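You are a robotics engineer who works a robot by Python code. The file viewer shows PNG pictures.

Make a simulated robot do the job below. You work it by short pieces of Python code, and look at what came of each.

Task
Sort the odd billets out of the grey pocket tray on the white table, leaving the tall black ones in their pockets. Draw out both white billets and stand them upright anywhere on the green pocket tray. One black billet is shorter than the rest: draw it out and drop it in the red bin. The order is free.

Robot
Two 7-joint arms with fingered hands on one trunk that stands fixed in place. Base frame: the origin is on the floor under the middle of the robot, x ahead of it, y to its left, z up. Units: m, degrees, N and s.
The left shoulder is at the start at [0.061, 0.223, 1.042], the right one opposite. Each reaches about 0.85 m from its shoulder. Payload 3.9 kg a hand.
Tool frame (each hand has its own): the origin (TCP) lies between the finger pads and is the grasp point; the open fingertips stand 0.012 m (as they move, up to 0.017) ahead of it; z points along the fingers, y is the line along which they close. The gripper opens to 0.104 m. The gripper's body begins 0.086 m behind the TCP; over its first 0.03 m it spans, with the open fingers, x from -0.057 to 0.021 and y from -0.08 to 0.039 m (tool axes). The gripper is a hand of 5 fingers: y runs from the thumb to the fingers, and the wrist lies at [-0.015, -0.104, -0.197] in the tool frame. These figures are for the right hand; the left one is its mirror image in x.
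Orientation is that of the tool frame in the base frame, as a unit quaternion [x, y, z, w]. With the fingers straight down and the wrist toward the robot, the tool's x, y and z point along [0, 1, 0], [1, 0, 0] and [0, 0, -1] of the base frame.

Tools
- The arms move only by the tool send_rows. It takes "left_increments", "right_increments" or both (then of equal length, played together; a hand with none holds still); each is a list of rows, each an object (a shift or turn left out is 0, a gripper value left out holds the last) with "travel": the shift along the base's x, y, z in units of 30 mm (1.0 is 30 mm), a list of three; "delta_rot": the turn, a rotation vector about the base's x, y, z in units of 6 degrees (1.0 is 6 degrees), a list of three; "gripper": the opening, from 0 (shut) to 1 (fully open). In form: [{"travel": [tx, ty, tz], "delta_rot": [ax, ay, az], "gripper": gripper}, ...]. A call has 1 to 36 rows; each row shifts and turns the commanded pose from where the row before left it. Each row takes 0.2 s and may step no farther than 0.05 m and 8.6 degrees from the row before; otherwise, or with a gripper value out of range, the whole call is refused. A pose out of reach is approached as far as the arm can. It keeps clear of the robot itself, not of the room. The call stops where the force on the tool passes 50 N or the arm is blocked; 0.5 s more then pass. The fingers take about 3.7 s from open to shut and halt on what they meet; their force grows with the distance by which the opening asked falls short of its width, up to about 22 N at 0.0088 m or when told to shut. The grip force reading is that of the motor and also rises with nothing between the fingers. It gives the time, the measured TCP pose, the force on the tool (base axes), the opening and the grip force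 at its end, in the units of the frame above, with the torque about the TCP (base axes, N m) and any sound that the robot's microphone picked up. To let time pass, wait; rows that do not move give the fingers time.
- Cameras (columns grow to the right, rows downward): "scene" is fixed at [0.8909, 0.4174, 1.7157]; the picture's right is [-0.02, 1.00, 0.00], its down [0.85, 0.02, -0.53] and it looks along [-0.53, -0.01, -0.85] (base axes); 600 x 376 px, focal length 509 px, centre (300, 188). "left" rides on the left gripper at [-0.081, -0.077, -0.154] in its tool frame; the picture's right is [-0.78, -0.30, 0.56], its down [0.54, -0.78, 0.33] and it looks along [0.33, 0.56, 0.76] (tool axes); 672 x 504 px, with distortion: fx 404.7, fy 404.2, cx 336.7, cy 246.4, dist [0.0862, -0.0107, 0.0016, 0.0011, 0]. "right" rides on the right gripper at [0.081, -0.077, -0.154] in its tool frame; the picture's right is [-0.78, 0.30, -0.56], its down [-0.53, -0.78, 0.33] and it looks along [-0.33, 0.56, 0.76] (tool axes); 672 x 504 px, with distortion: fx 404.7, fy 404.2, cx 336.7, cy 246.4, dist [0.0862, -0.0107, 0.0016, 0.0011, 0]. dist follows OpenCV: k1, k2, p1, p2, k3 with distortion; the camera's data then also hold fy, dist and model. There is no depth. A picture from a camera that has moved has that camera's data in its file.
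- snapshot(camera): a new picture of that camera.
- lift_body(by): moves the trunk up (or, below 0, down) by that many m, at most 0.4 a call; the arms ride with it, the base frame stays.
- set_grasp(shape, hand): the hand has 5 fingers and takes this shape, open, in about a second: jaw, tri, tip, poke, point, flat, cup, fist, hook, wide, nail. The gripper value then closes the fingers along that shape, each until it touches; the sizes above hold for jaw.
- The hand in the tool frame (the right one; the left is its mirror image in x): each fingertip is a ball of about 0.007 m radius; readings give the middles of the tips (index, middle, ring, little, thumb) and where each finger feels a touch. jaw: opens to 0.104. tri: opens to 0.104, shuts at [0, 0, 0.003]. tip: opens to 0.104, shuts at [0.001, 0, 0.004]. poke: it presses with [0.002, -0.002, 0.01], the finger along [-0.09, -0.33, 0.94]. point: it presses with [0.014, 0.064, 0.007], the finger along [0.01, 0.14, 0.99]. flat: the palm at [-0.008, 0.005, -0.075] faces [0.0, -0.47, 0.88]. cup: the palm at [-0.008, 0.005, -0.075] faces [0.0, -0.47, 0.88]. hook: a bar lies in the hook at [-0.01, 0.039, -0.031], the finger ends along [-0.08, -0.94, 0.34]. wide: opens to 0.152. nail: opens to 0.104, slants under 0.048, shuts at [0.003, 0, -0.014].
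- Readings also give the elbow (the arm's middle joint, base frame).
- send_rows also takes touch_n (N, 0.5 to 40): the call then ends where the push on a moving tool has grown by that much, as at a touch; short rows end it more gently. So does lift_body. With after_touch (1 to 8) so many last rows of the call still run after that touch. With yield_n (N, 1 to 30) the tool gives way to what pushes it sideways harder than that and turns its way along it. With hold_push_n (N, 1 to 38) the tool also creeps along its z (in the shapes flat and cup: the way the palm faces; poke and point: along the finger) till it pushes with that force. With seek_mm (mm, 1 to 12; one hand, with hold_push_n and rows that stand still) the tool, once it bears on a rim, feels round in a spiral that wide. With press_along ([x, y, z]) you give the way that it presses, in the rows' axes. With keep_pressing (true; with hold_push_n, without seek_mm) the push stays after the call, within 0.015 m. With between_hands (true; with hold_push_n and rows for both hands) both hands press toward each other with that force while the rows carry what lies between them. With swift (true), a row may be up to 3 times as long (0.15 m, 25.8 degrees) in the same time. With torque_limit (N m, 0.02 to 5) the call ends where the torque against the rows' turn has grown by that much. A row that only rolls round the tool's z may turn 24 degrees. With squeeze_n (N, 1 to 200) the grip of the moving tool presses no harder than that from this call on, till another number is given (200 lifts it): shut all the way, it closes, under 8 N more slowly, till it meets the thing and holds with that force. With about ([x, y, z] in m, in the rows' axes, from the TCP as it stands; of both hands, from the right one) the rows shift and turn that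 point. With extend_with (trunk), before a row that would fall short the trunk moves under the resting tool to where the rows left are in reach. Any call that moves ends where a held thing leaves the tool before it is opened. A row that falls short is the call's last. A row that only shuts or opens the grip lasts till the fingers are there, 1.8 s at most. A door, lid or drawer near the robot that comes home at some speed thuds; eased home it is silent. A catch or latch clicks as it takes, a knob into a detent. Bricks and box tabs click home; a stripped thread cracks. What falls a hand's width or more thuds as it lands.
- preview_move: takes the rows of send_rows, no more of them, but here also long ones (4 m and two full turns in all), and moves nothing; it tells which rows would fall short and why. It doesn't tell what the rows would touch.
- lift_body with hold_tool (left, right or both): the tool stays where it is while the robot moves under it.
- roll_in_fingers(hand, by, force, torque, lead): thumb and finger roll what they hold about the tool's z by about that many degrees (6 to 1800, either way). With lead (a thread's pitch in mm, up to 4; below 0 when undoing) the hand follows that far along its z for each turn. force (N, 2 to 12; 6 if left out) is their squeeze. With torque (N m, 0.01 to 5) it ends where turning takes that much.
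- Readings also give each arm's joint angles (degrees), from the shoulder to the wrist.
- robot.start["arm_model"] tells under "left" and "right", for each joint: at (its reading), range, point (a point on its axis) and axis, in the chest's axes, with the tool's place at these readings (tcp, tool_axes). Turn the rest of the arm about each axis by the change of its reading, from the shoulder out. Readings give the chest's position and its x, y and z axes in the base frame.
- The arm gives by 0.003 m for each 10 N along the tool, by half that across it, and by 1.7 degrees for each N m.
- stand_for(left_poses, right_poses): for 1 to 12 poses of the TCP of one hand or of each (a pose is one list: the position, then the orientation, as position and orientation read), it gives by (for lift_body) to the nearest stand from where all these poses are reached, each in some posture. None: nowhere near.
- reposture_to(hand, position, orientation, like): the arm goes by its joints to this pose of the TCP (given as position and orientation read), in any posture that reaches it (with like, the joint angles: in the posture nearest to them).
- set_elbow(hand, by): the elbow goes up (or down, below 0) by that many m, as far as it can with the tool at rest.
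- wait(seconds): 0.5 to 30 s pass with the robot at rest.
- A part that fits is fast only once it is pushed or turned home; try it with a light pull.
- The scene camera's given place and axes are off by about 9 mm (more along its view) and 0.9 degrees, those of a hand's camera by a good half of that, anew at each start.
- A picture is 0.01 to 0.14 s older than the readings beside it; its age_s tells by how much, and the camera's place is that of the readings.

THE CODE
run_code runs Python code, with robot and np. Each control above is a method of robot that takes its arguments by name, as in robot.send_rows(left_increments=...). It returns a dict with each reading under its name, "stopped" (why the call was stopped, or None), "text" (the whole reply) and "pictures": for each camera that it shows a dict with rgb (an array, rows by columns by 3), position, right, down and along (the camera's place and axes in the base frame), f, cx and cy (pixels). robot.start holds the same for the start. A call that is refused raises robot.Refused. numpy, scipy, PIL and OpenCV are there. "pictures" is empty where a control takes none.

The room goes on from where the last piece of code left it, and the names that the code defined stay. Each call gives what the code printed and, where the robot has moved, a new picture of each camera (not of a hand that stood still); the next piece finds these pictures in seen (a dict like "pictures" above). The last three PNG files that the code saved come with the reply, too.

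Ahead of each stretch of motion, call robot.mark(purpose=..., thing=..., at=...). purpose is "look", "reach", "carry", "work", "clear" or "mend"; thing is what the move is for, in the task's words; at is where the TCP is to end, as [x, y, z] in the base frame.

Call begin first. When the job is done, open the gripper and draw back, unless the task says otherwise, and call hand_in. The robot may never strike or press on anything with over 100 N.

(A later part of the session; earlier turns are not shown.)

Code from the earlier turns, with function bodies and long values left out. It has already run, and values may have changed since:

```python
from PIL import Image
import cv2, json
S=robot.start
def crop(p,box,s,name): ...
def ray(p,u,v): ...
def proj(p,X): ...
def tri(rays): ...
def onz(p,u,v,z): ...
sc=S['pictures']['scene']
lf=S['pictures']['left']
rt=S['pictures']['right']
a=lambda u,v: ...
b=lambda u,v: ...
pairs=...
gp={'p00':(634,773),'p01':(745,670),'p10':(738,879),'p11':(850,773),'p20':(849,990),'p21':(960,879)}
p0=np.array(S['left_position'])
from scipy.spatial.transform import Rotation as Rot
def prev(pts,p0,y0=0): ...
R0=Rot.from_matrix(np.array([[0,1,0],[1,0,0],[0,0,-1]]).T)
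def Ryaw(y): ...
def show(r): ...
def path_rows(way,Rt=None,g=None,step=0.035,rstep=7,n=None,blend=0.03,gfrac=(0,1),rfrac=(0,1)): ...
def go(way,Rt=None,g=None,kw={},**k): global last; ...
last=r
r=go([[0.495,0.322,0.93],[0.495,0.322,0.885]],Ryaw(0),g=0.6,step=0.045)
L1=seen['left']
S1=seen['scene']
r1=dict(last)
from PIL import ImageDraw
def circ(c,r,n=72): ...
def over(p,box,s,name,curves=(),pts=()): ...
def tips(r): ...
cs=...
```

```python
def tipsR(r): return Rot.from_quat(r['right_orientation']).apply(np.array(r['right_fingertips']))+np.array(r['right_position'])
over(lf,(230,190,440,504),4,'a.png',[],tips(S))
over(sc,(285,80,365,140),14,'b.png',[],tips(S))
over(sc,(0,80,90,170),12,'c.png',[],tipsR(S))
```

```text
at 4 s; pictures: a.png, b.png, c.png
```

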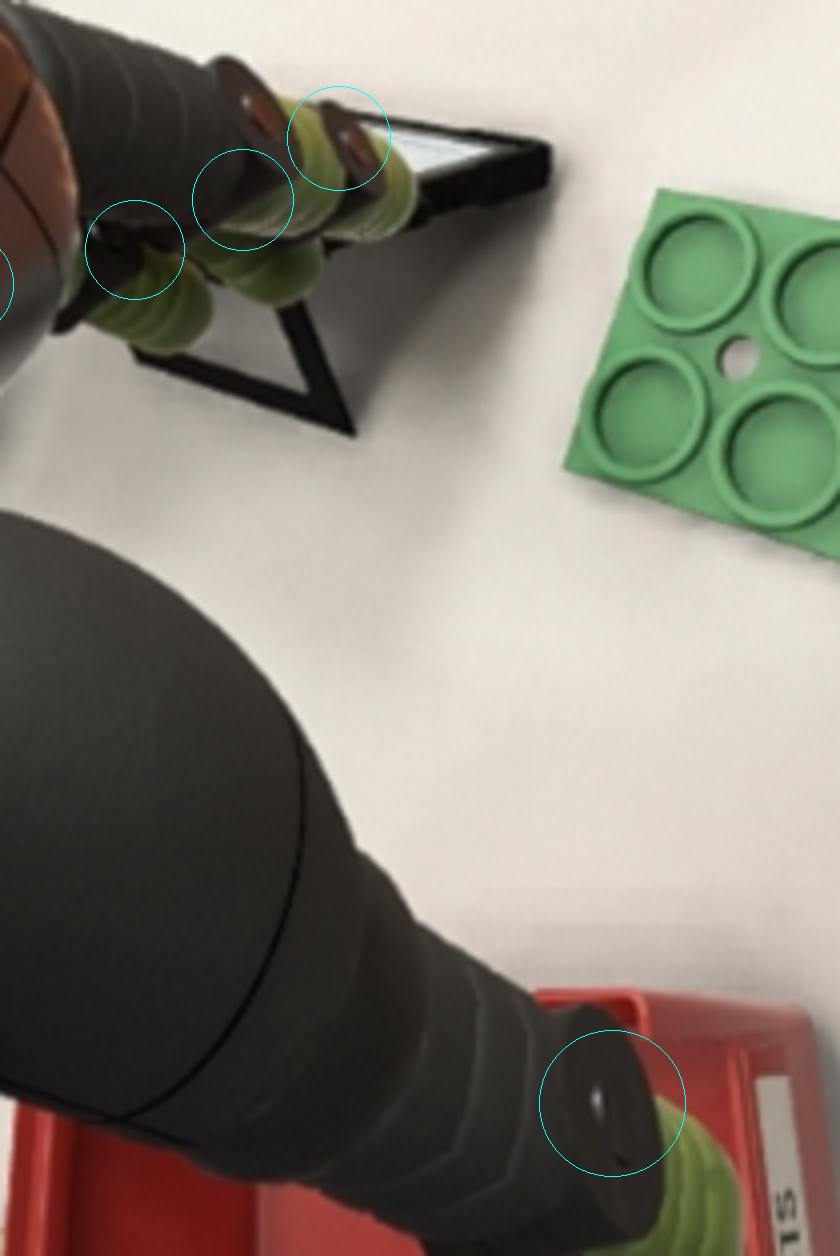

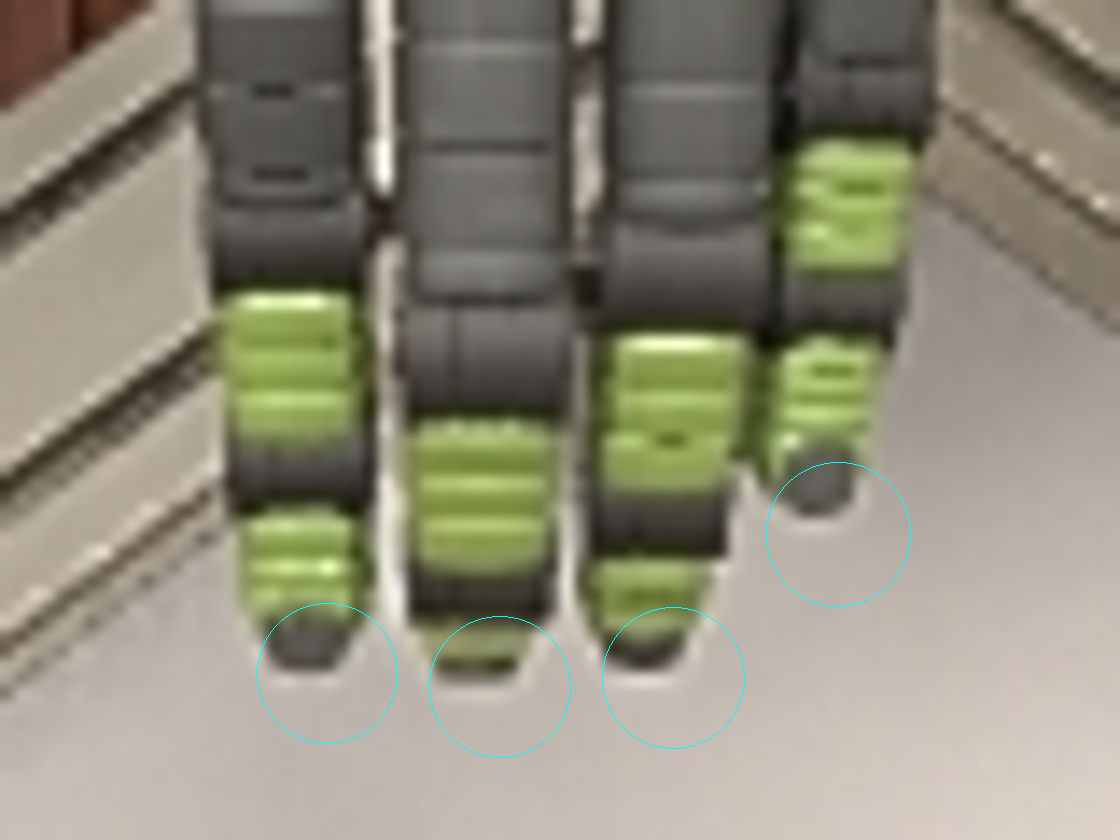

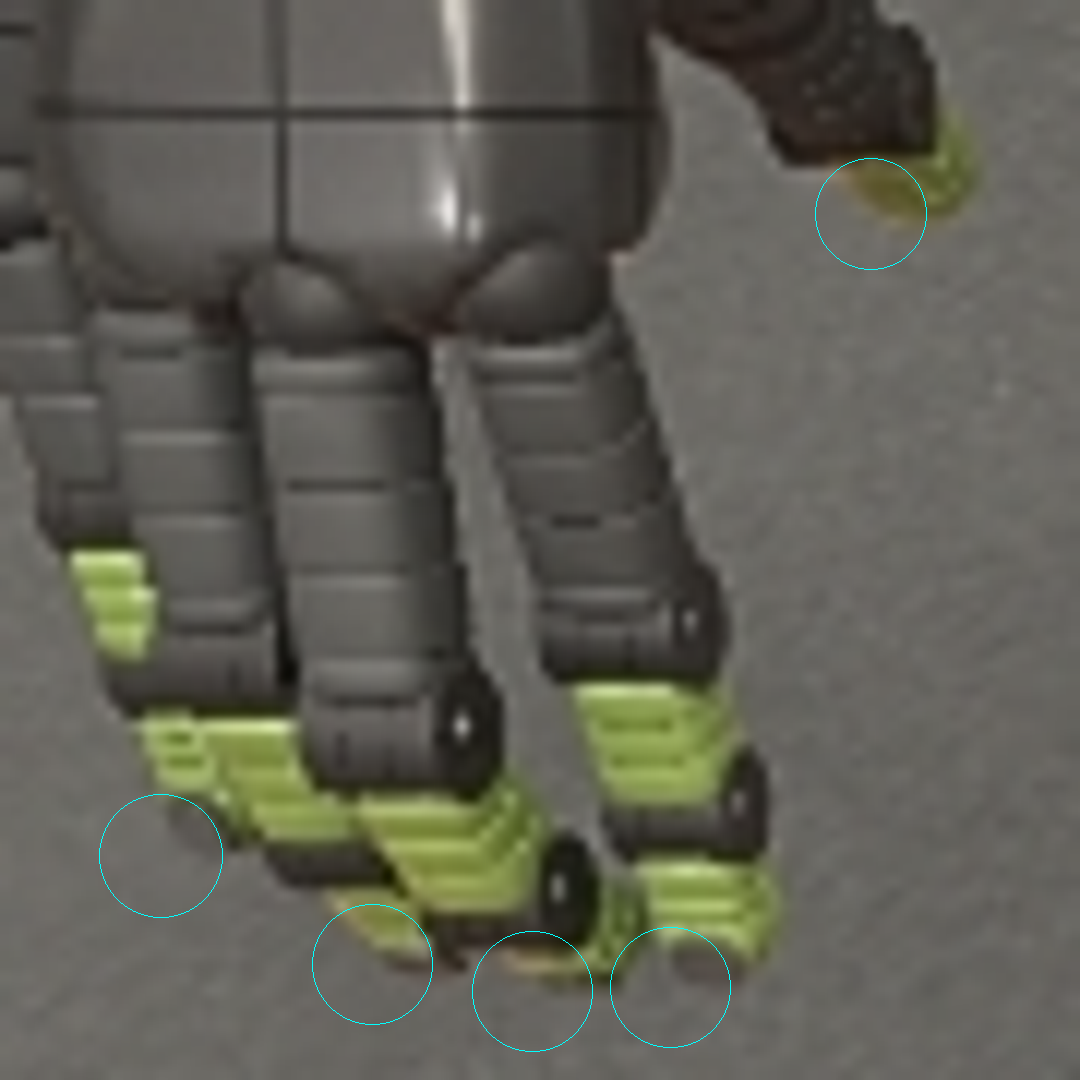

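```python
from scipy.optimize import least_squares
from scipy.ndimage import map_coordinates, gaussian_filter
def corr(p,x):
    R=np.array([p['right'],p['down'],p['along']]).T
    U,_,Vt=np.linalg.svd(R);R=U@Vt
    R2=R@Rot.from_rotvec(x[3:6]).as_matrix()
    q=dict(p);q['position']=np.array(p['position'])+R@x[:3];q['right'],q['down'],q['along']=R2.T
    return q
def cc(o,s): return lambda u,v:(o[0]+u/s-0.5,o[1]+v/s-0.5)
views={'S0':(sc,'s'),'S1':(S1,'s'),'L0':(lf,'l'),'L1':(L1,'l')}
known=[]
f=cc((285,80),14);T=tips(S)
for i,uv in enumerate([(303,597),(472,605),(645,595),(818,445)]): known.append(('S0',T[i],f(*uv),1.0))
f=cc((0,80),12);T=tipsR(S)
for i,uv in {0:(712,920),1:(572,925),4:(920,163)}.items(): known.append(('S0',T[i],f(*uv),1.2))
f=cc((200,200),10);T=tips(r1)
for i,uv in {1:(548,592)}.items(): known.append(('S1',T[i],f(*uv),0.8))
f=cc((230,190),4);T=tips(S)
for i,(uv,s) in {0:((367,193),1.5),1:((276,258),1.5),2:((165,305),1.5),4:((670,1200),5)}.items(): known.append(('L0',T[i],f(*uv),s))
f1=cc((220,190),4);T=tips(r1)
for i,(uv,s) in {0:((472,307),1.2),1:((364,373),1.2),4:((641,952),3)}.items(): known.append(('L1',T[i],f1(*uv),s))
obs=[];P0={}
for k in ['g1','g2','g3','g4','h1','h2','gc']:
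    p,q=pairs[k];obs+=[('S0',k,a(*p),0.5),('L0',k,b(*q),0.6)];P0[k]=tri([ray(sc,*a(*p)),ray(lf,*b(*q))])[0]
obs+=[('L1','g3',f1(81,347),0.8),('L1','gw',f1(762,461),0.8),('S0','gw',a(443,773),0.6)];P0['gw']=np.array([0.537,0.324,0.762])
def rays(p,uv):
    uv=np.array(uv,float)
    if 'dist' in p:
        K=np.array([[p['f'],0,p['cx']],[0,p['fy'],p['cy']],[0,0,1]])
        xy=cv2.undistortPoints(uv[:,None,:],K,np.array(p['dist'],float))[:,0]
    else: xy=(uv-[p['cx'],p['cy']])/p['f']
    return xy[:,:1]*np.array(p['right'])+xy[:,1:]*np.array(p['down'])+np.array(p['along'])
def backz(p,uv,z):
    d=rays(p,uv);t=(z-p['position'][2])/d[:,2];return p['position']+d*t[:,None],t
# hand-picked rim points
E=[]
def addE(v,k,f,pts): E.append((v,k,np.array([f(*x) for x in pts])))
addE('L1','W1',f1,[(637,443),(570,464),(520,520),(500,595),(515,665),(560,718),(620,731),(690,708),(735,655),(752,580),(735,505),(690,457)])
addE('L1','r1a',f1,[(1035,572),(950,595),(895,655),(875,740),(895,830),(970,910),(1070,942),(1160,920),(1215,865),(1234,780),(1205,680),(1130,600)])
addE('L0','W1',b,[(712,85),(655,103),(625,155),(645,200),(700,219),(760,198),(787,150),(767,103)])
addE('L0','r1a',b,[(966,118),(900,138),(868,190),(895,243),(965,266),(1035,246),(1065,195),(1035,140)])
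addE('L0','S',b,[(655,308),(603,328),(580,375),(603,425),(660,445),(715,425),(737,380),(712,328)])
addE('L0','c',b,[(578,504),(523,526),(502,575),(528,635),(585,660),(640,638),(662,587),(637,528)])
addE('L0','r1b',b,[(897,347),(833,369),(809,418),(843,480),(915,505),(980,482),(1003,433),(970,372)])
addE('S0','W1',a,[(433,539),(381,586),(433,633),(486,586)])
addE('S0','r1a',a,[(333,441),(284,486),(333,531),(384,486)])
addE('S0','S',a,[(556,459),(507,504),(556,549),(606,504)])
addE('S0','c',a,[(670,345),(621,388),(670,431),(720,388)])
addE('S0','r1b',a,[(454,346),(405,389),(454,432),(504,389)])
addE('S0','W2',a,[(148,254),(96,297),(144,338),(196,295)])
C0={'W1':[.4951,.3246],'r1a':[.4543,.2835],'S':[.4523,.3681],'c':[.4095,.4112],'r1b':[.4112,.3266],'W2':[.372,.2025]}
def solve(verbose=True):
    pk=list(P0);ck=list(C0)
    x0=np.r_[np.zeros(12),0.845,0.829,0.0195,0.768,0.0215,0.027,np.concatenate([P0[k] for k in pk]),np.concatenate([C0[k] for k in ck])]
    def unpack(x):
        P={k:x[18+3*i:21+3*i] for i,k in enumerate(pk)};o=18+3*len(pk)
        C={k:np.r_[x[o+2*i:o+2*i+2],x[13] if k=='S' else x[15] if k[0]=='p' else x[12]] for i,k in enumerate(ck)}
        V={n:corr(p,x[:6] if t=='s' else x[6:12]) for n,(p,t) in views.items()}
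        return P,C,V
    def res(x,pr=False):
        P,C,V=unpack(x)
        r=[x[:3]/[.007,.007,.012],x[3:6]/np.radians(.7),x[6:9]/[.004,.004,.006],x[9:12]/np.radians(.45),(x[15:18]-x0[15:18])/0.05]
        for v,X,uv,s in known:
            e=proj(V[v],X)[0]-uv;r.append(e/s)
            if pr: print('tip',v,e.round(1))
        for v,k,uv,s in obs:
            e=proj(V[v],P[k])[0]-uv;r.append(e/s)
            if pr: print(k,v,e.round(1))
        for v,k,uv in E:
            kk=k.rstrip('o');rad=x[17] if k[-1]=='o' else x[16] if k[0]=='p' else x[14]
            X,t=backz(V[v],uv,C[kk][2]);e=(np.linalg.norm(X-C[kk],axis=1)-rad)/t*V[v]['f'];r.append(e/(0.6*np.sqrt(len(uv)/4)))
            if pr: print(k,v,e.round(1) if len(e)<13 else (e.mean().round(2),e.std().round(2)))
        z=np.array([P[k][2] for k in ['g1','g2','g3','g4']]);r.append((z-z.mean())/0.0005)
        return np.concatenate(r)
    s=least_squares(res,x0,x_scale=0.01,loss='soft_l1',f_scale=2)
    if verbose: res(s.x,True)
    sd=np.sqrt(np.diag(np.linalg.inv(s.jac.T@s.jac)))
    P,C,V=unpack(s.x)
    print('scene',s.x[:3],np.degrees(s.x[3:6]),'left',s.x[6:9],np.degrees(s.x[9:12]));print(s.x[12:18],sd[12:18],sd[-2*len(ck):][:2])
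    for k in P: print(k,P[k])
    for k in C: print(k,C[k])
    return s.x,P,C,V
X,P,C,V=solve()
```

```text
tip S0 [ 0.5 -0.5]
tip S0 [ 0.6 -0.2]
tip S0 [ 0.5 -0.2]
tip S0 [-0.4  0.2]
tip S0 [0.2 0.8]
tip S0 [0.6 0.8]
tip S0 [-1.   0.6]
tip S1 [ 1.9 -2.9]
tip L0 [1.6 0.6]
tip L0 [-0.3 -0.5]
tip L0 [-0.   0.3]
tip L0 [0.4 2.8]
tip L1 [-0.1 -2.1]
tip L1 [ 0.7 -0.3]
tip L1 [-4.1  0.3]
g1 S0 [-0.2 -0.2]
g1 L0 [-0.2 -0.1]
g2 S0 [-0.   0.2]
g2 L0 [0.1 0.2]
g3 S0 [-0.2  0.2]
g3 L0 [0.2 0. ]
g4 S0 [-0.1  0. ]
g4 L0 [-0.1  0.1]
h1 S0 [ 0.1 -0. ]
h1 L0 [ 0.1 -0. ]
h2 S0 [ 0.1 -0. ]
h2 L0 [ 0.1 -0.1]
gc S0 [ 0. -0.]
gc L0 [ 0. -0.]
g3 L1 [-0.4  0.3]
gw L1 [-0.1  0.1]
gw S0 [-0.1  0.1]
W1 L1 [ 0.2 -0.2 -0.2  0.2  0.2  0.4 -0.6 -0.2  0.2  0.1  0.5  0.6]
r1a L1 [ 0.6  0.4 -0.2 -0.2  0.7  0.2  0.1  0.3  0.6  0.  -0.4  0.4]
W1 L0 [-0.2 -0.2  0.2  0.5  0.2 -0.2 -0.1  0.1]
r1a L0 [ 0.1 -0.1  0.1 -0.1 -0.2  0.   0.1 -0.1]
S L0 [-0.2 -0.4 -0.1  0.1 -0.4 -0.4 -0.  -0.1]
c L0 [ 0.2 -0.3  0.   0.4  0.3 -0.5 -0.2  0.5]
r1b L0 [-0.3 -0.5 -0.3 -0.4 -0.2 -0.2 -0.1 -0.1]
W1 S0 [-0.  -0.1 -0.4  0.2]
r1a S0 [-0.3 -0.3 -0.  -0.1]
S S0 [-0.1 -0.1 -0.1 -0.2]
c S0 [-0.1 -0.  -0.4 -0.2]
r1b S0 [-0.4 -0.2 -0.   0.1]
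W2 S0 [0.  0.2 0.  0.2]
scene [ 0.0099  0.0054 -0.0095] [-0.324  -0.6987  0.3097] left [-0.0056 -0.0077  0.003 ] [ 0.0061  0.2112 -0.0496]
[0.8424 0.8256 0.0197 0.768  0.0215 0.027 ] [0.0014 0.0019 0.0001 0.05   0.05   0.05  ] [0.0008 0.0008]
g1 [0.5493 0.3567 0.757 ]
g2 [0.4636 0.4418 0.7571]
g3 [0.6739 0.4806 0.7571]
g4 [0.5884 0.5659 0.7571]
h1 [0.5477 0.4406 0.7588]
h2 [0.5895 0.4823 0.7588]
gc [0.4197 0.4516 0.757 ]
gw [0.5487 0.3221 0.7564]
W1 [0.5068 0.3228 0.8424]
r1a [0.4651 0.2815 0.8424]
S [0.4632 0.3668 0.8256]
c [0.4203 0.4105 0.8424]
r1b [0.4217 0.325  0.8424]
W2 [0.3818 0.1981 0.8424]
at 4 s; pictures: none, as the robot has not moved
```

```python
known=[k for k in known if k[0]!='S1']
X,P,C,V=solve(False)
over(rt,(250,170,480,504),3,'a.png',[],tipsR(S))
cs=[circ(C[k],X[14]) for k in C]
G={k:onz(V['S0'],*a(*p),0.764) for k,p in gp.items()};print(G)
cs+=[circ(G[k],0.0218) for k in G]+[circ(G[k],0.027) for k in G]
over(V['L1'],(220,190,580,504),4,'b.png',cs,tips(r1))
over(V['L0'],(360,225,520,350),8,'c.png',cs)
print(onz(V['S0'],*a(86,398),0.757),onz(rt,122/4-.5,250+598/4-.5,0.757))
```

```text
scene [ 0.0082  0.0039 -0.0111] [-0.466  -0.5723  0.335 ] left [-0.0054 -0.0076  0.0039] [ 0.038   0.1824 -0.0082]
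[0.8414 0.8245 0.0197 0.768  0.0215 0.027 ] [0.0015 0.002  0.0001 0.05   0.05   0.05  ] [0.0008 0.0008]
g1 [0.5503 0.3571 0.7556]
g2 [0.4645 0.4424 0.7558]
g3 [0.6752 0.4812 0.7558]
g4 [0.5897 0.5667 0.7557]
h1 [0.5487 0.4411 0.7573]
h2 [0.5906 0.4829 0.7573]
gc [0.4205 0.4524 0.7555]
gw [0.5496 0.3226 0.7551]
W1 [0.5074 0.3232 0.8414]
r1a [0.4657 0.2819 0.8414]
S [0.4639 0.3672 0.8245]
c [0.421  0.411  0.8414]
r1b [0.4223 0.3255 0.8414]
W2 [0.3824 0.1984 0.8414]
{'p00': array([0.5512, 0.3988, 0.764 ]), 'p01': array([0.5071, 0.4422, 0.764 ]), 'p10': array([0.5929, 0.44  , 0.764 ]), 'p11': array([0.5495, 0.4837, 0.764 ]), 'p20': array([0.6346, 0.482 , 0.764 ]), 'p21': array([0.5912, 0.5252, 0.764 ])}
[0.3846 0.1572 0.757 ] [0.3816 0.153  0.757 ]
at 4 s; pictures: a.png, b.png, c.png
```

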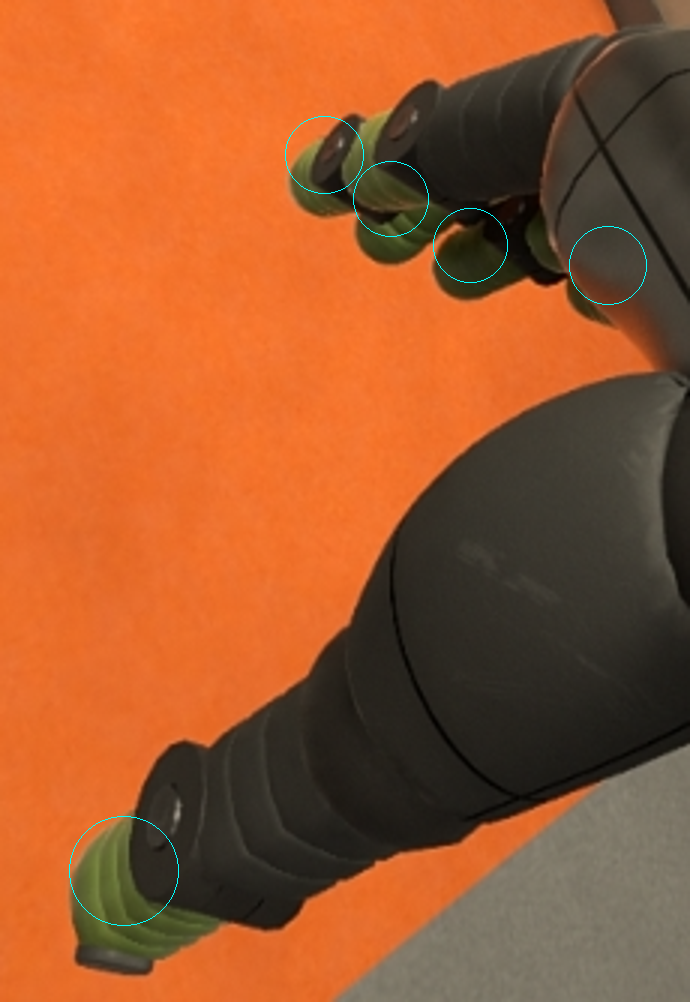

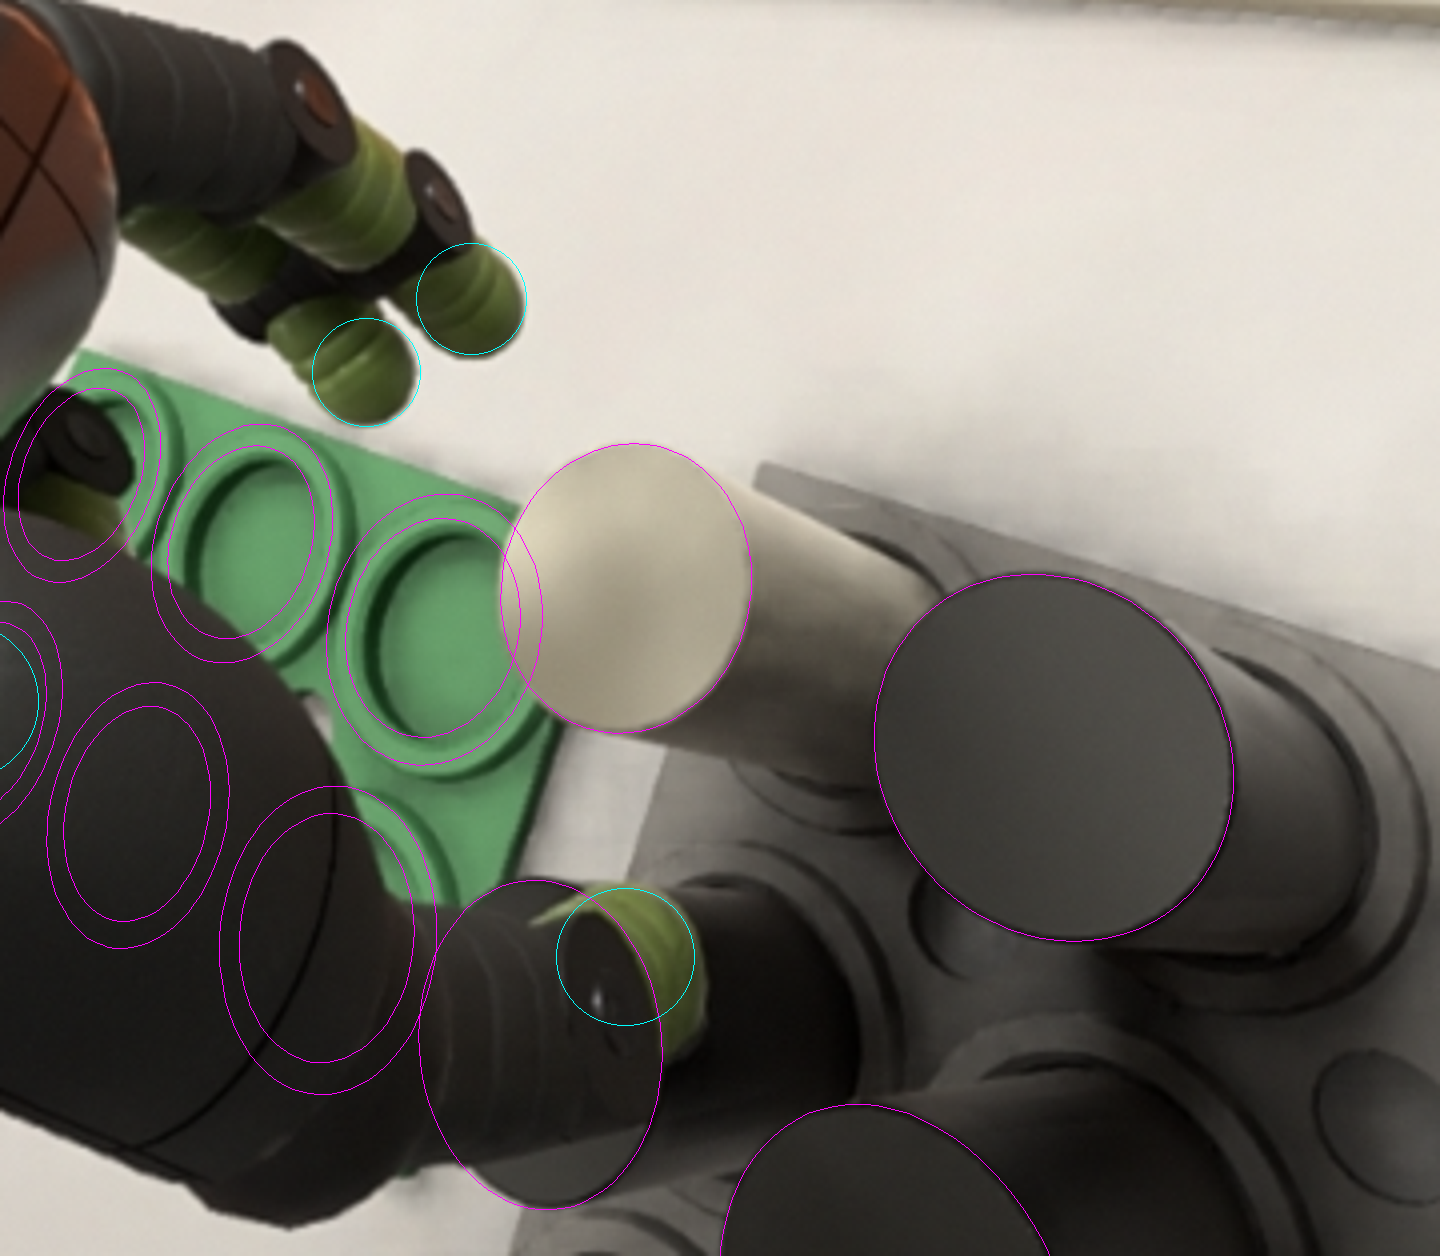

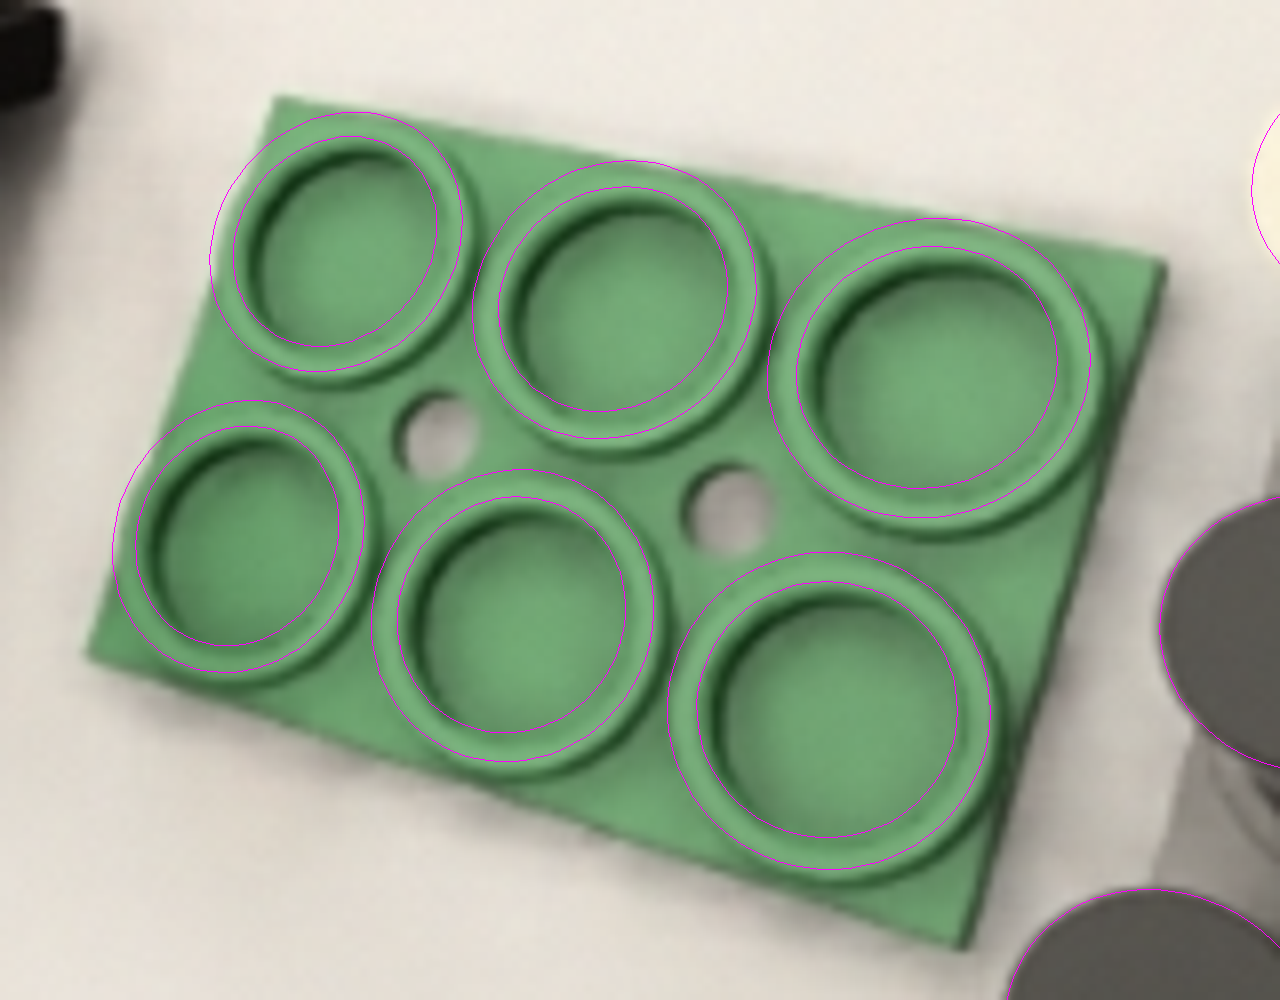

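```python
f8=cc((360,225),8)
addE('L0','p00',f8,[(948,258),(880,274),(830,315),(808,385),(825,450),(1020,280)])
addE('L0','p01',f8,[(838,590),(770,610),(725,655),(708,720),(725,785),(905,610)])
addE('L0','p10',f8,[(638,197),(575,217),(530,260),(510,322),(527,385),(700,215)])
addE('L0','p11',f8,[(528,508),(468,528),(425,572),(410,630),(425,690),(585,525)])
addE('L1','p00',f1,[(460,533),(410,553),(375,600),(363,655),(378,712),(420,745),(497,543)])
addE('L1','p10',f1,[(272,458),(228,478),(195,525),(184,580),(292,462)])
for k in ['p00','p01','p10','p11']:
    u,v=gp[k];C0[k]=list(G[k][:2])
over(V['S0'],(272,248,388,360),11,'a.png',[circ(onz(V['S0'],*a(*p),0.7605),0.0218) for p in gp.values()])
Rr=Rot.from_quat(r1['left_orientation'])
o,d=ray(V['L1'],*f1(88,440));o=Rr.inv().apply(o-np.array(r1['left_position']));d=Rr.inv().apply(d)
for x in (0.016,0.02,0.024): print(o+d*(x-o[0])/d[0])
```

```text
[ 0.016   0.0185 -0.0426]
[ 0.02    0.0221 -0.0379]
[ 0.024   0.0257 -0.0333]
at 4 s; pictures: a.png
```

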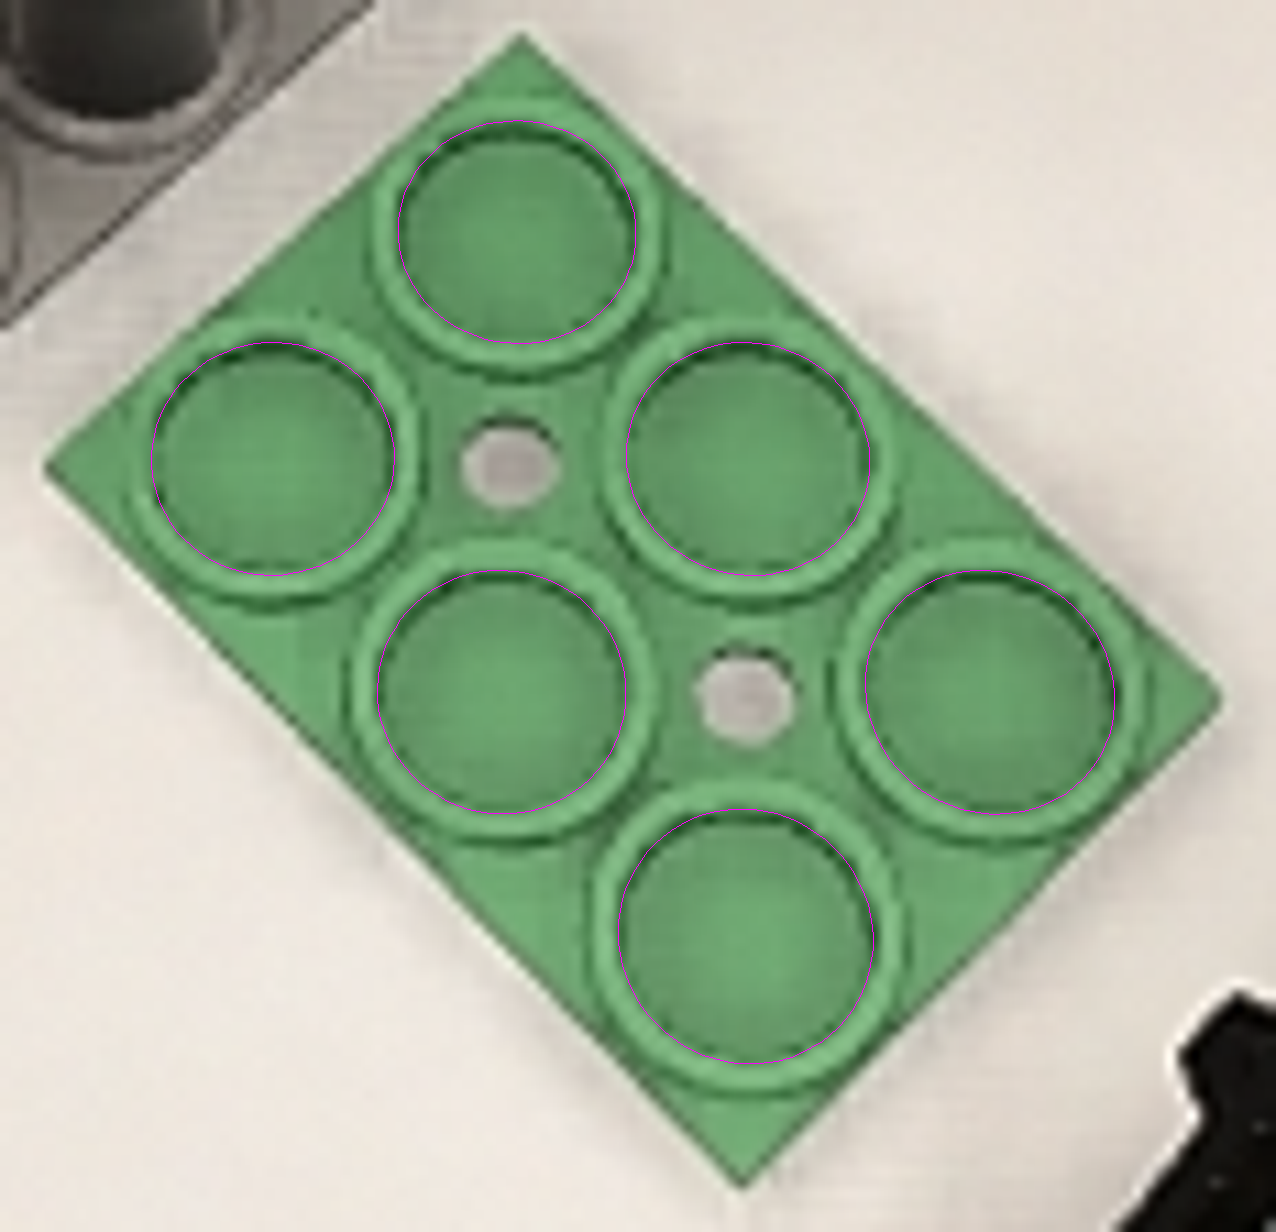

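```python
for k in ['p00','p01','p10','p11']:
    E.append(('S0',k,proj(V['S0'],circ(onz(V['S0'],*a(*gp[k]),0.7605),0.0218,8)[:8])))
X,P,C,V=solve(False)
tg=C['W1']+[-0.0008,0,-0.016]
robot.mark(purpose='reach',thing='white billet',at=[float(x) for x in tg])
r=go([tg+[0,0,0.036],tg],Ryaw(0),n=6,blend=0.008,kw=dict(touch_n=4))
L2=robot.snapshot(camera='left')['pictures']['left'];r2=dict(last)
over(corr(L2,X[6:12]),(220,150,580,470),4,'a.png',[circ(C[k],X[16] if k[0]=='p' else X[14]) for k in C],tips(last))
```

```text
scene [ 0.0071  0.0036 -0.0122] [-0.4977 -0.4717  0.3145] left [-0.0053 -0.008   0.0037] [-0.0588  0.1602  0.0704]
[0.8404 0.8232 0.0198 0.7579 0.022  0.027 ] [0.0013 0.0018 0.0001 0.0015 0.0002 0.05  ] [0.0008 0.0008]
g1 [0.5501 0.3577 0.7543]
g2 [0.4642 0.4432 0.7545]
g3 [0.6755 0.4821 0.7545]
g4 [0.5897 0.5678 0.7544]
h1 [0.5487 0.4419 0.7558]
h2 [0.5907 0.4838 0.7558]
gc [0.4201 0.4532 0.7539]
gw [0.5498 0.3231 0.7541]
W1 [0.5076 0.3237 0.8404]
r1a [0.4657 0.2821 0.8404]
S [0.4637 0.3677 0.8232]
c [0.4206 0.4116 0.8404]
r1b [0.422  0.3259 0.8404]
W2 [0.3823 0.1987 0.8404]
p00 [0.5493 0.3994 0.7579]
p01 [0.5058 0.443  0.7579]
p10 [0.5912 0.4408 0.7579]
p11 [0.5479 0.4847 0.7579]
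6 rows
stopped None
t 7.0
left_position [0.5056, 0.3249, 0.8254]
left_orientation [0.707, 0.707, -0.001, 0.0]
left_wrist_force [0.0, 0.4, 0.2]
left_torque [0.03, 0.0, -0.01]
left_gripper_width 0.0621
left_finger_force 0.0
left_fingertips [[-0.0087, 0.0379, 0.004], [0.0092, 0.0377, 0.0044], [0.0247, -0.0069, -0.0551], [0.0378, -0.008, -0.0617], [0.0003, -0.0383, 0.0032]]
left_joint angles [83.7, 74.0, -74.5, 118.4, 58.5, -65.7, 49.3]
left_elbow [0.1688, 0.5355, 1.0146]
at 7 s; pictures: scene, left, a.png
```

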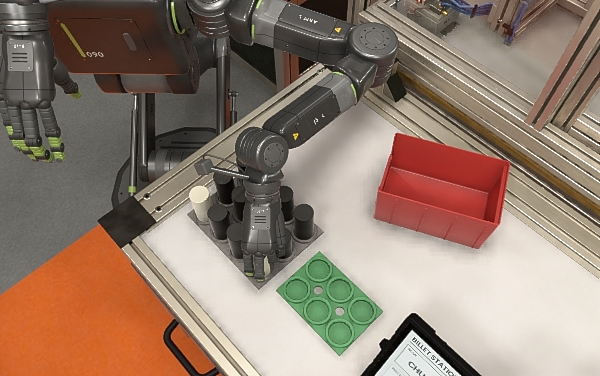

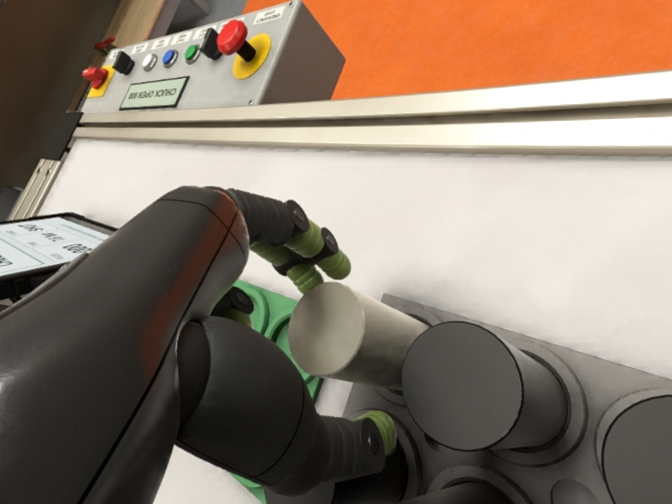

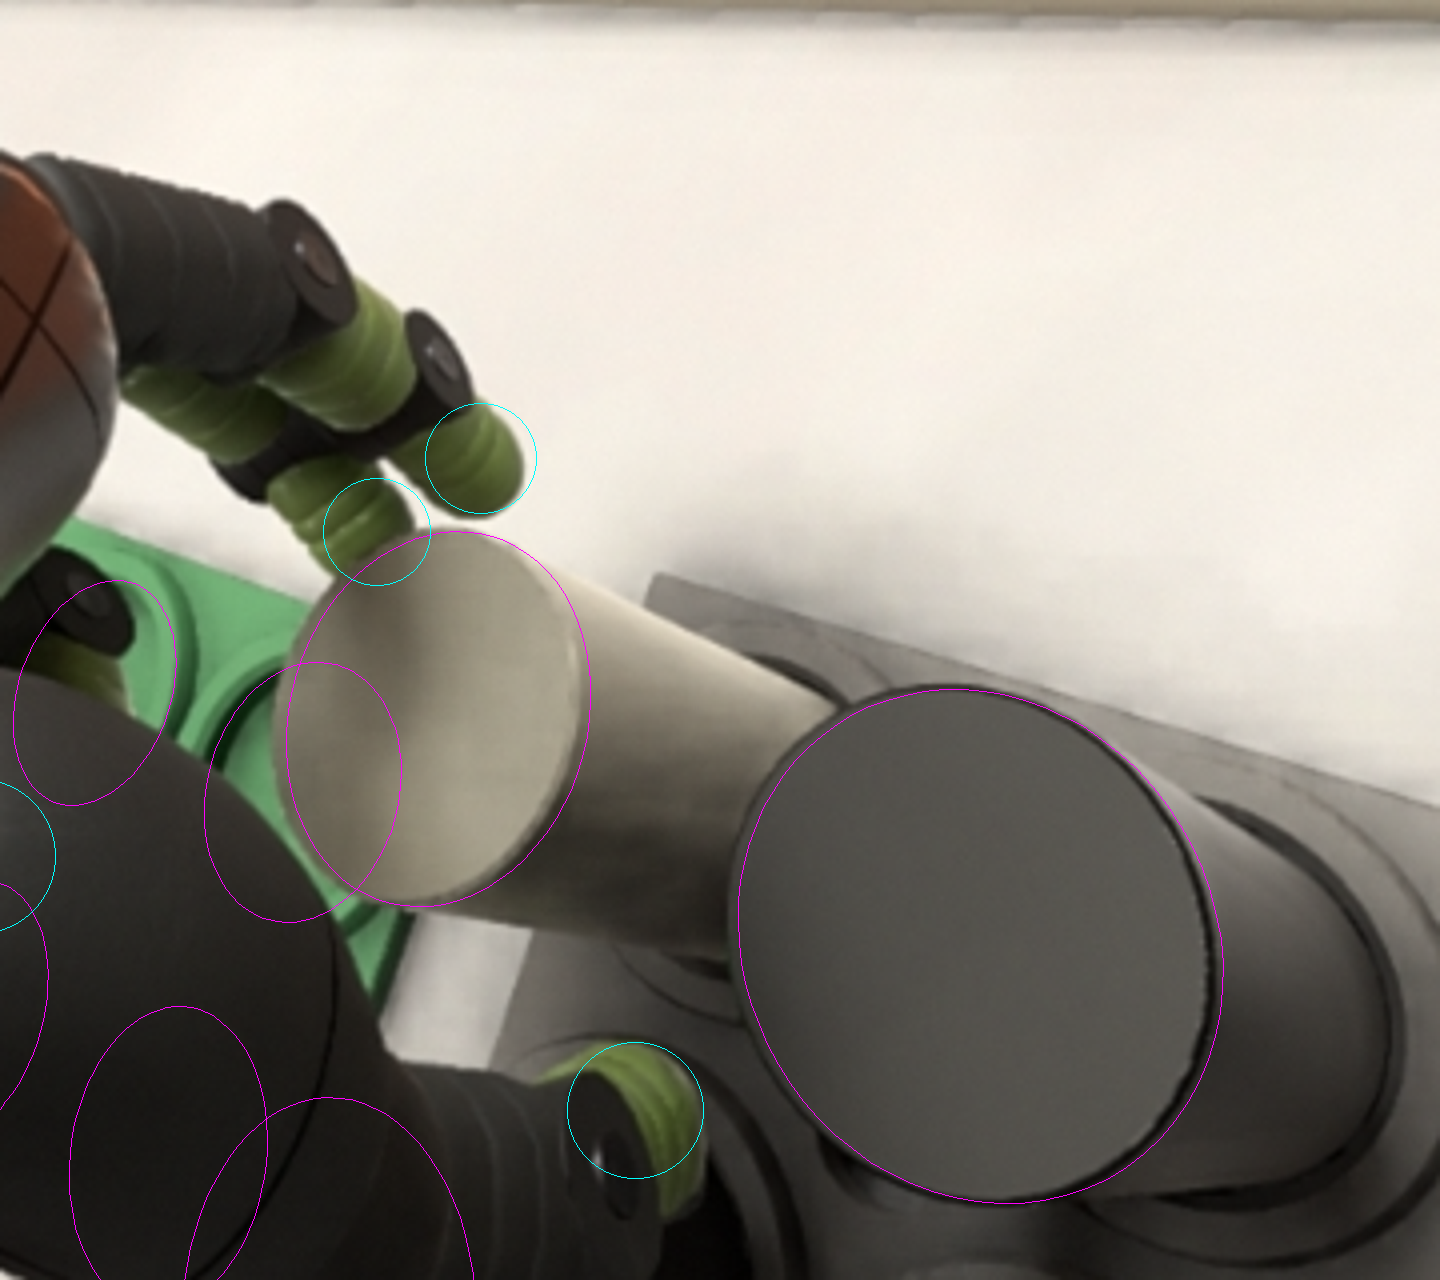

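```python
sn=robot.snapshot(camera='left');print(sn['text'][:300]);print(L2['position'],seen['left']['position'],sn['pictures']['left']['position'])
def camtool(p,r):
    Rr=Rot.from_quat(r['left_orientation']);return Rr.inv().apply(p['position']-np.array(r['left_position'])),Rr.inv().apply([p['right'],p['down'],p['along']])
for p,r in ((lf,S),(L1,r1),(L2,r2)): print(camtool(p,r))
r=robot.send_rows(left_increments=[{'gripper':0.0}],squeeze_n=12);last=r;print(r['text'])
```

```text
taken
[0.4269 0.2432 0.9795] [0.4269 0.2432 0.9795] [0.4269 0.2432 0.9795]
(array([-0.0827, -0.0771, -0.152 ]), array([[-0.7743, -0.2963,  0.5589],
       [ 0.537 , -0.7752,  0.3329],
       [ 0.3347,  0.5581,  0.7595]]))
(array([-0.0819, -0.0781, -0.1526]), array([[-0.7777, -0.2962,  0.5545],
       [ 0.5338, -0.777 ,  0.3338],
       [ 0.3319,  0.5555,  0.7624]]))
(array([-0.0819, -0.0789, -0.1539]), array([[-0.7763, -0.2942,  0.5576],
       [ 0.5345, -0.7761,  0.3345],
       [ 0.3343,  0.5578,  0.7597]]))
t: 8.9
left_position: [0.5061, 0.3247, 0.8257]
left_orientation: [0.707, 0.707, 0.001, 0.0]
left_wrist_force: [1.3, 0.3, -1.4]
left_mean force: [0.24, -0.22, 0.05]
left_torque: [0.02, -0.04, -0.01]
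left_gripper_width: 0.0333
left_finger_force: 8.8
left_shape: tri
left_fingertips: [[-0.0095, 0.023, 0.0036], [0.0085, 0.022, 0.0051], [0.0249, -0.0073, -0.0605], [0.0363, -0.008, -0.0666], [-0.0005, -0.0264, 0.0034]]
left_touch: [[-0.0071, 0.0181, 0.0038], [0.0061, 0.0184, 0.0046], -, -, [0.0003, -0.0201, 0.0031]]
left_joint angles: [83.7, 74.0, -74.5, 118.4, 58.5, -65.7, 49.4]
left_elbow: [0.1688, 0.5355, 1.0146]
right_position: [0.4342, 0.0584, 1.1306]
right_orientation: [0.707, 0.707, -0.001, 0.0]
right_wrist_force: [-0.3, 0.1, -0.4]
right_mean force: [0.02, 0.17, -0.01]
right_torque: [-0.01, -0.01, -0.03]
right_gripper_width: 0.1037
right_finger_force: 0.1
right_shape: jaw
right_fingertips: [[0.0059, 0.0587, 0.0036], [-0.0101, 0.0597, 0.0037], [-0.0275, 0.0588, 0.0], [-0.0436, 0.0574, -0.019], [-0.0004, -0.0588, 0.0017]]
right_joint angles: [131.0, 6.4, -70.2, 90.7, -96.2, 109.1, -97.8]
right_elbow: [0.3414, -0.2412, 1.2168]
left joints allow a turn about the tool's z of: [200.0, -130.0]
trunk travel left (down, up): [-0.168, 0.224]
chest position: [0.0229, 0.0014, 1.0494]
chest axes: [[0.9838, -0.0004, -0.179], [0.0, 1.0, -0.002], [0.179, 0.0019, 0.9838]]
at 9 s; pictures: scene, left
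```

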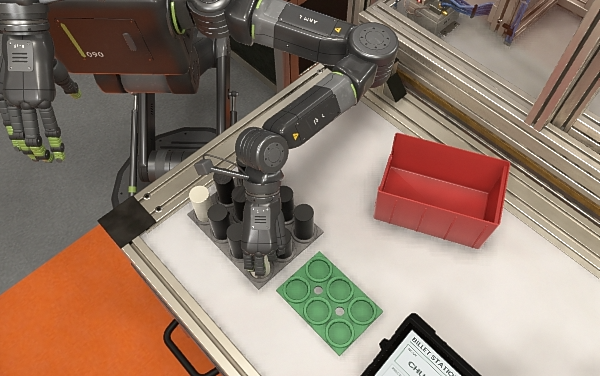

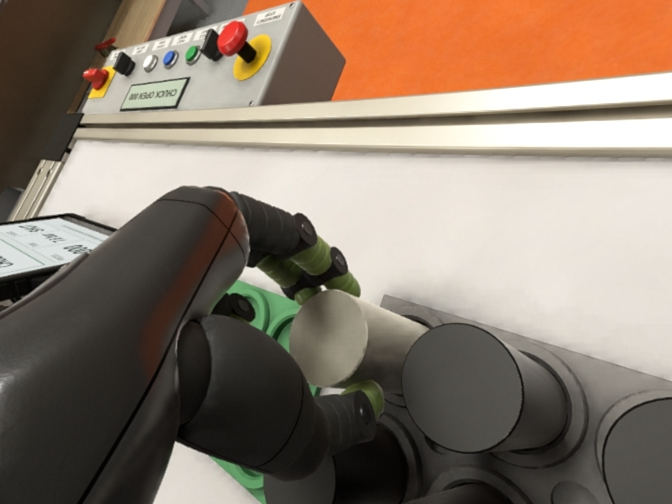

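```python
L3=seen['left'];r3=dict(last)
p=np.array(last['left_position']);zg=p[2]
tg=np.r_[C['p10'][:2]+[0.0005,0],zg+0.016]
robot.mark(purpose='carry',thing='white billet',at=[float(tg[0]),float(tg[1]),float(zg)])
r=go([p+[0,0,0.045],np.r_[tg[:2],zg+0.045],tg],Ryaw(0),n=13,blend=0.02)
print(r['text'][:600])
```

```text
13 rows
stopped None
t 11.9
left_position [0.591, 0.4396, 0.841]
left_orientation [0.707, 0.707, -0.001, 0.0]
left_wrist_force [0.4, 0.7, -1.2]
left_torque [0.01, -0.03, -0.01]
left_gripper_width 0.0323
left_finger_force 12.2
left_fingertips [[-0.0095, 0.023, 0.0036], [0.0085, 0.022, 0.0051], [0.0252, -0.0045, -0.0656], [0.037, -0.0049, -0.0707], [-0.0005, -0.0268, 0.0031]]
left_joint angles [86.3, 69.3, -71.8, 87.7, 72.8, -59.6, 20.1]
left_elbow [0.1926, 0.5239, 1.0147]
left_touch [[-0.0075, 0.0181, 0.0039], [0.0059, 0.0177, 0.0033], None, None, [-0.0008, -0.0219, 0.0035]]
t: 11.9
left_position: [0.591, 0.4396, 0.841]
left_orientation: [0.707, 0.707, -0.001, 0.0]
left_wrist_force: [0.4, 0.7, -1.2]
left_torque: [0.01, -0.03, -0.01]
left_gripper_width: 0.0323
left_finger_force: 12.2
left_shape: tri
left_fingertips: [[-0.0095, 0.023, 0.0036], [0.0085, 0.022, 0.0051], [0.0252, -0.0045, -0.0656], [0.037, -0.0049, -0.0707], [-0.0005, -0.0268, 0.0031]]
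left_touch: [[-0.0075, 0.0181, 0.0039], [0.0059, 0.0177, 0.0033], -, -, [-0.0008, -0.0219, 0.0035]]
left_joint angles: [86.3, 69.3, -71.8, 87.7, 72.8, -59.6, 20.1]
left_elbow: [0.1926, 0.5239, 1.0147]
right_position: [0.
at 12 s; pictures: scene, left
```

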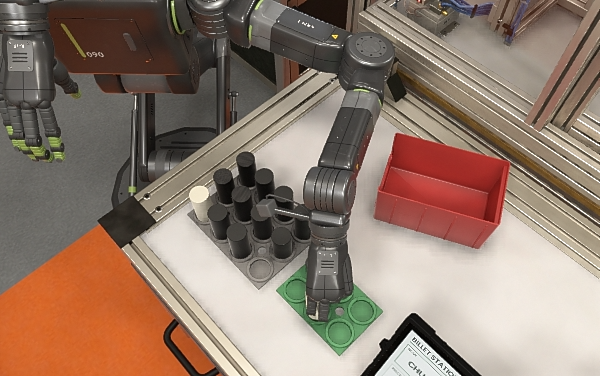

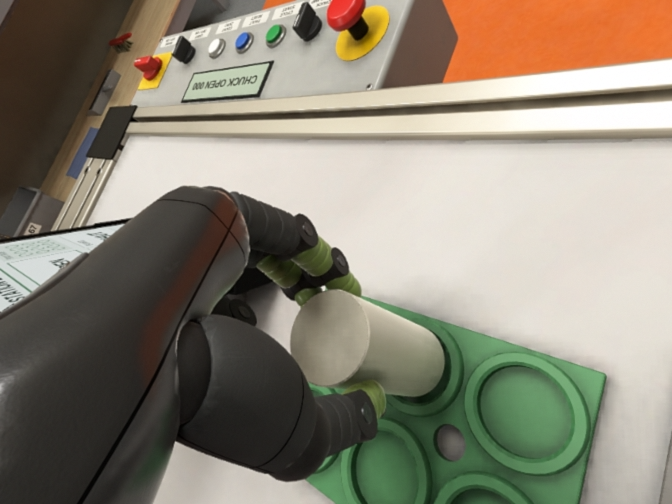

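```python
L4=seen['left'];S4=seen['scene'];r4=dict(last)
V4=corr(L4,X[6:12])
top=np.array(last['left_position'])+[-0.001,-0.0005,0.015]
cs=[circ(top,X[14]),circ(top-[0,0,0.086],X[14])]+[circ(C[k],X[16]) for k in C if k[0]=='p']
over(V4,(280,270,620,504),4,'a.png',cs,tips(last))
over(V4,(280,275,480,425),7,'b.png')
over(corr(S4,X[:6]),(280,270,360,350),12,'c.png',cs)
```

```text
at 12 s; pictures: a.png, b.png, c.png
```

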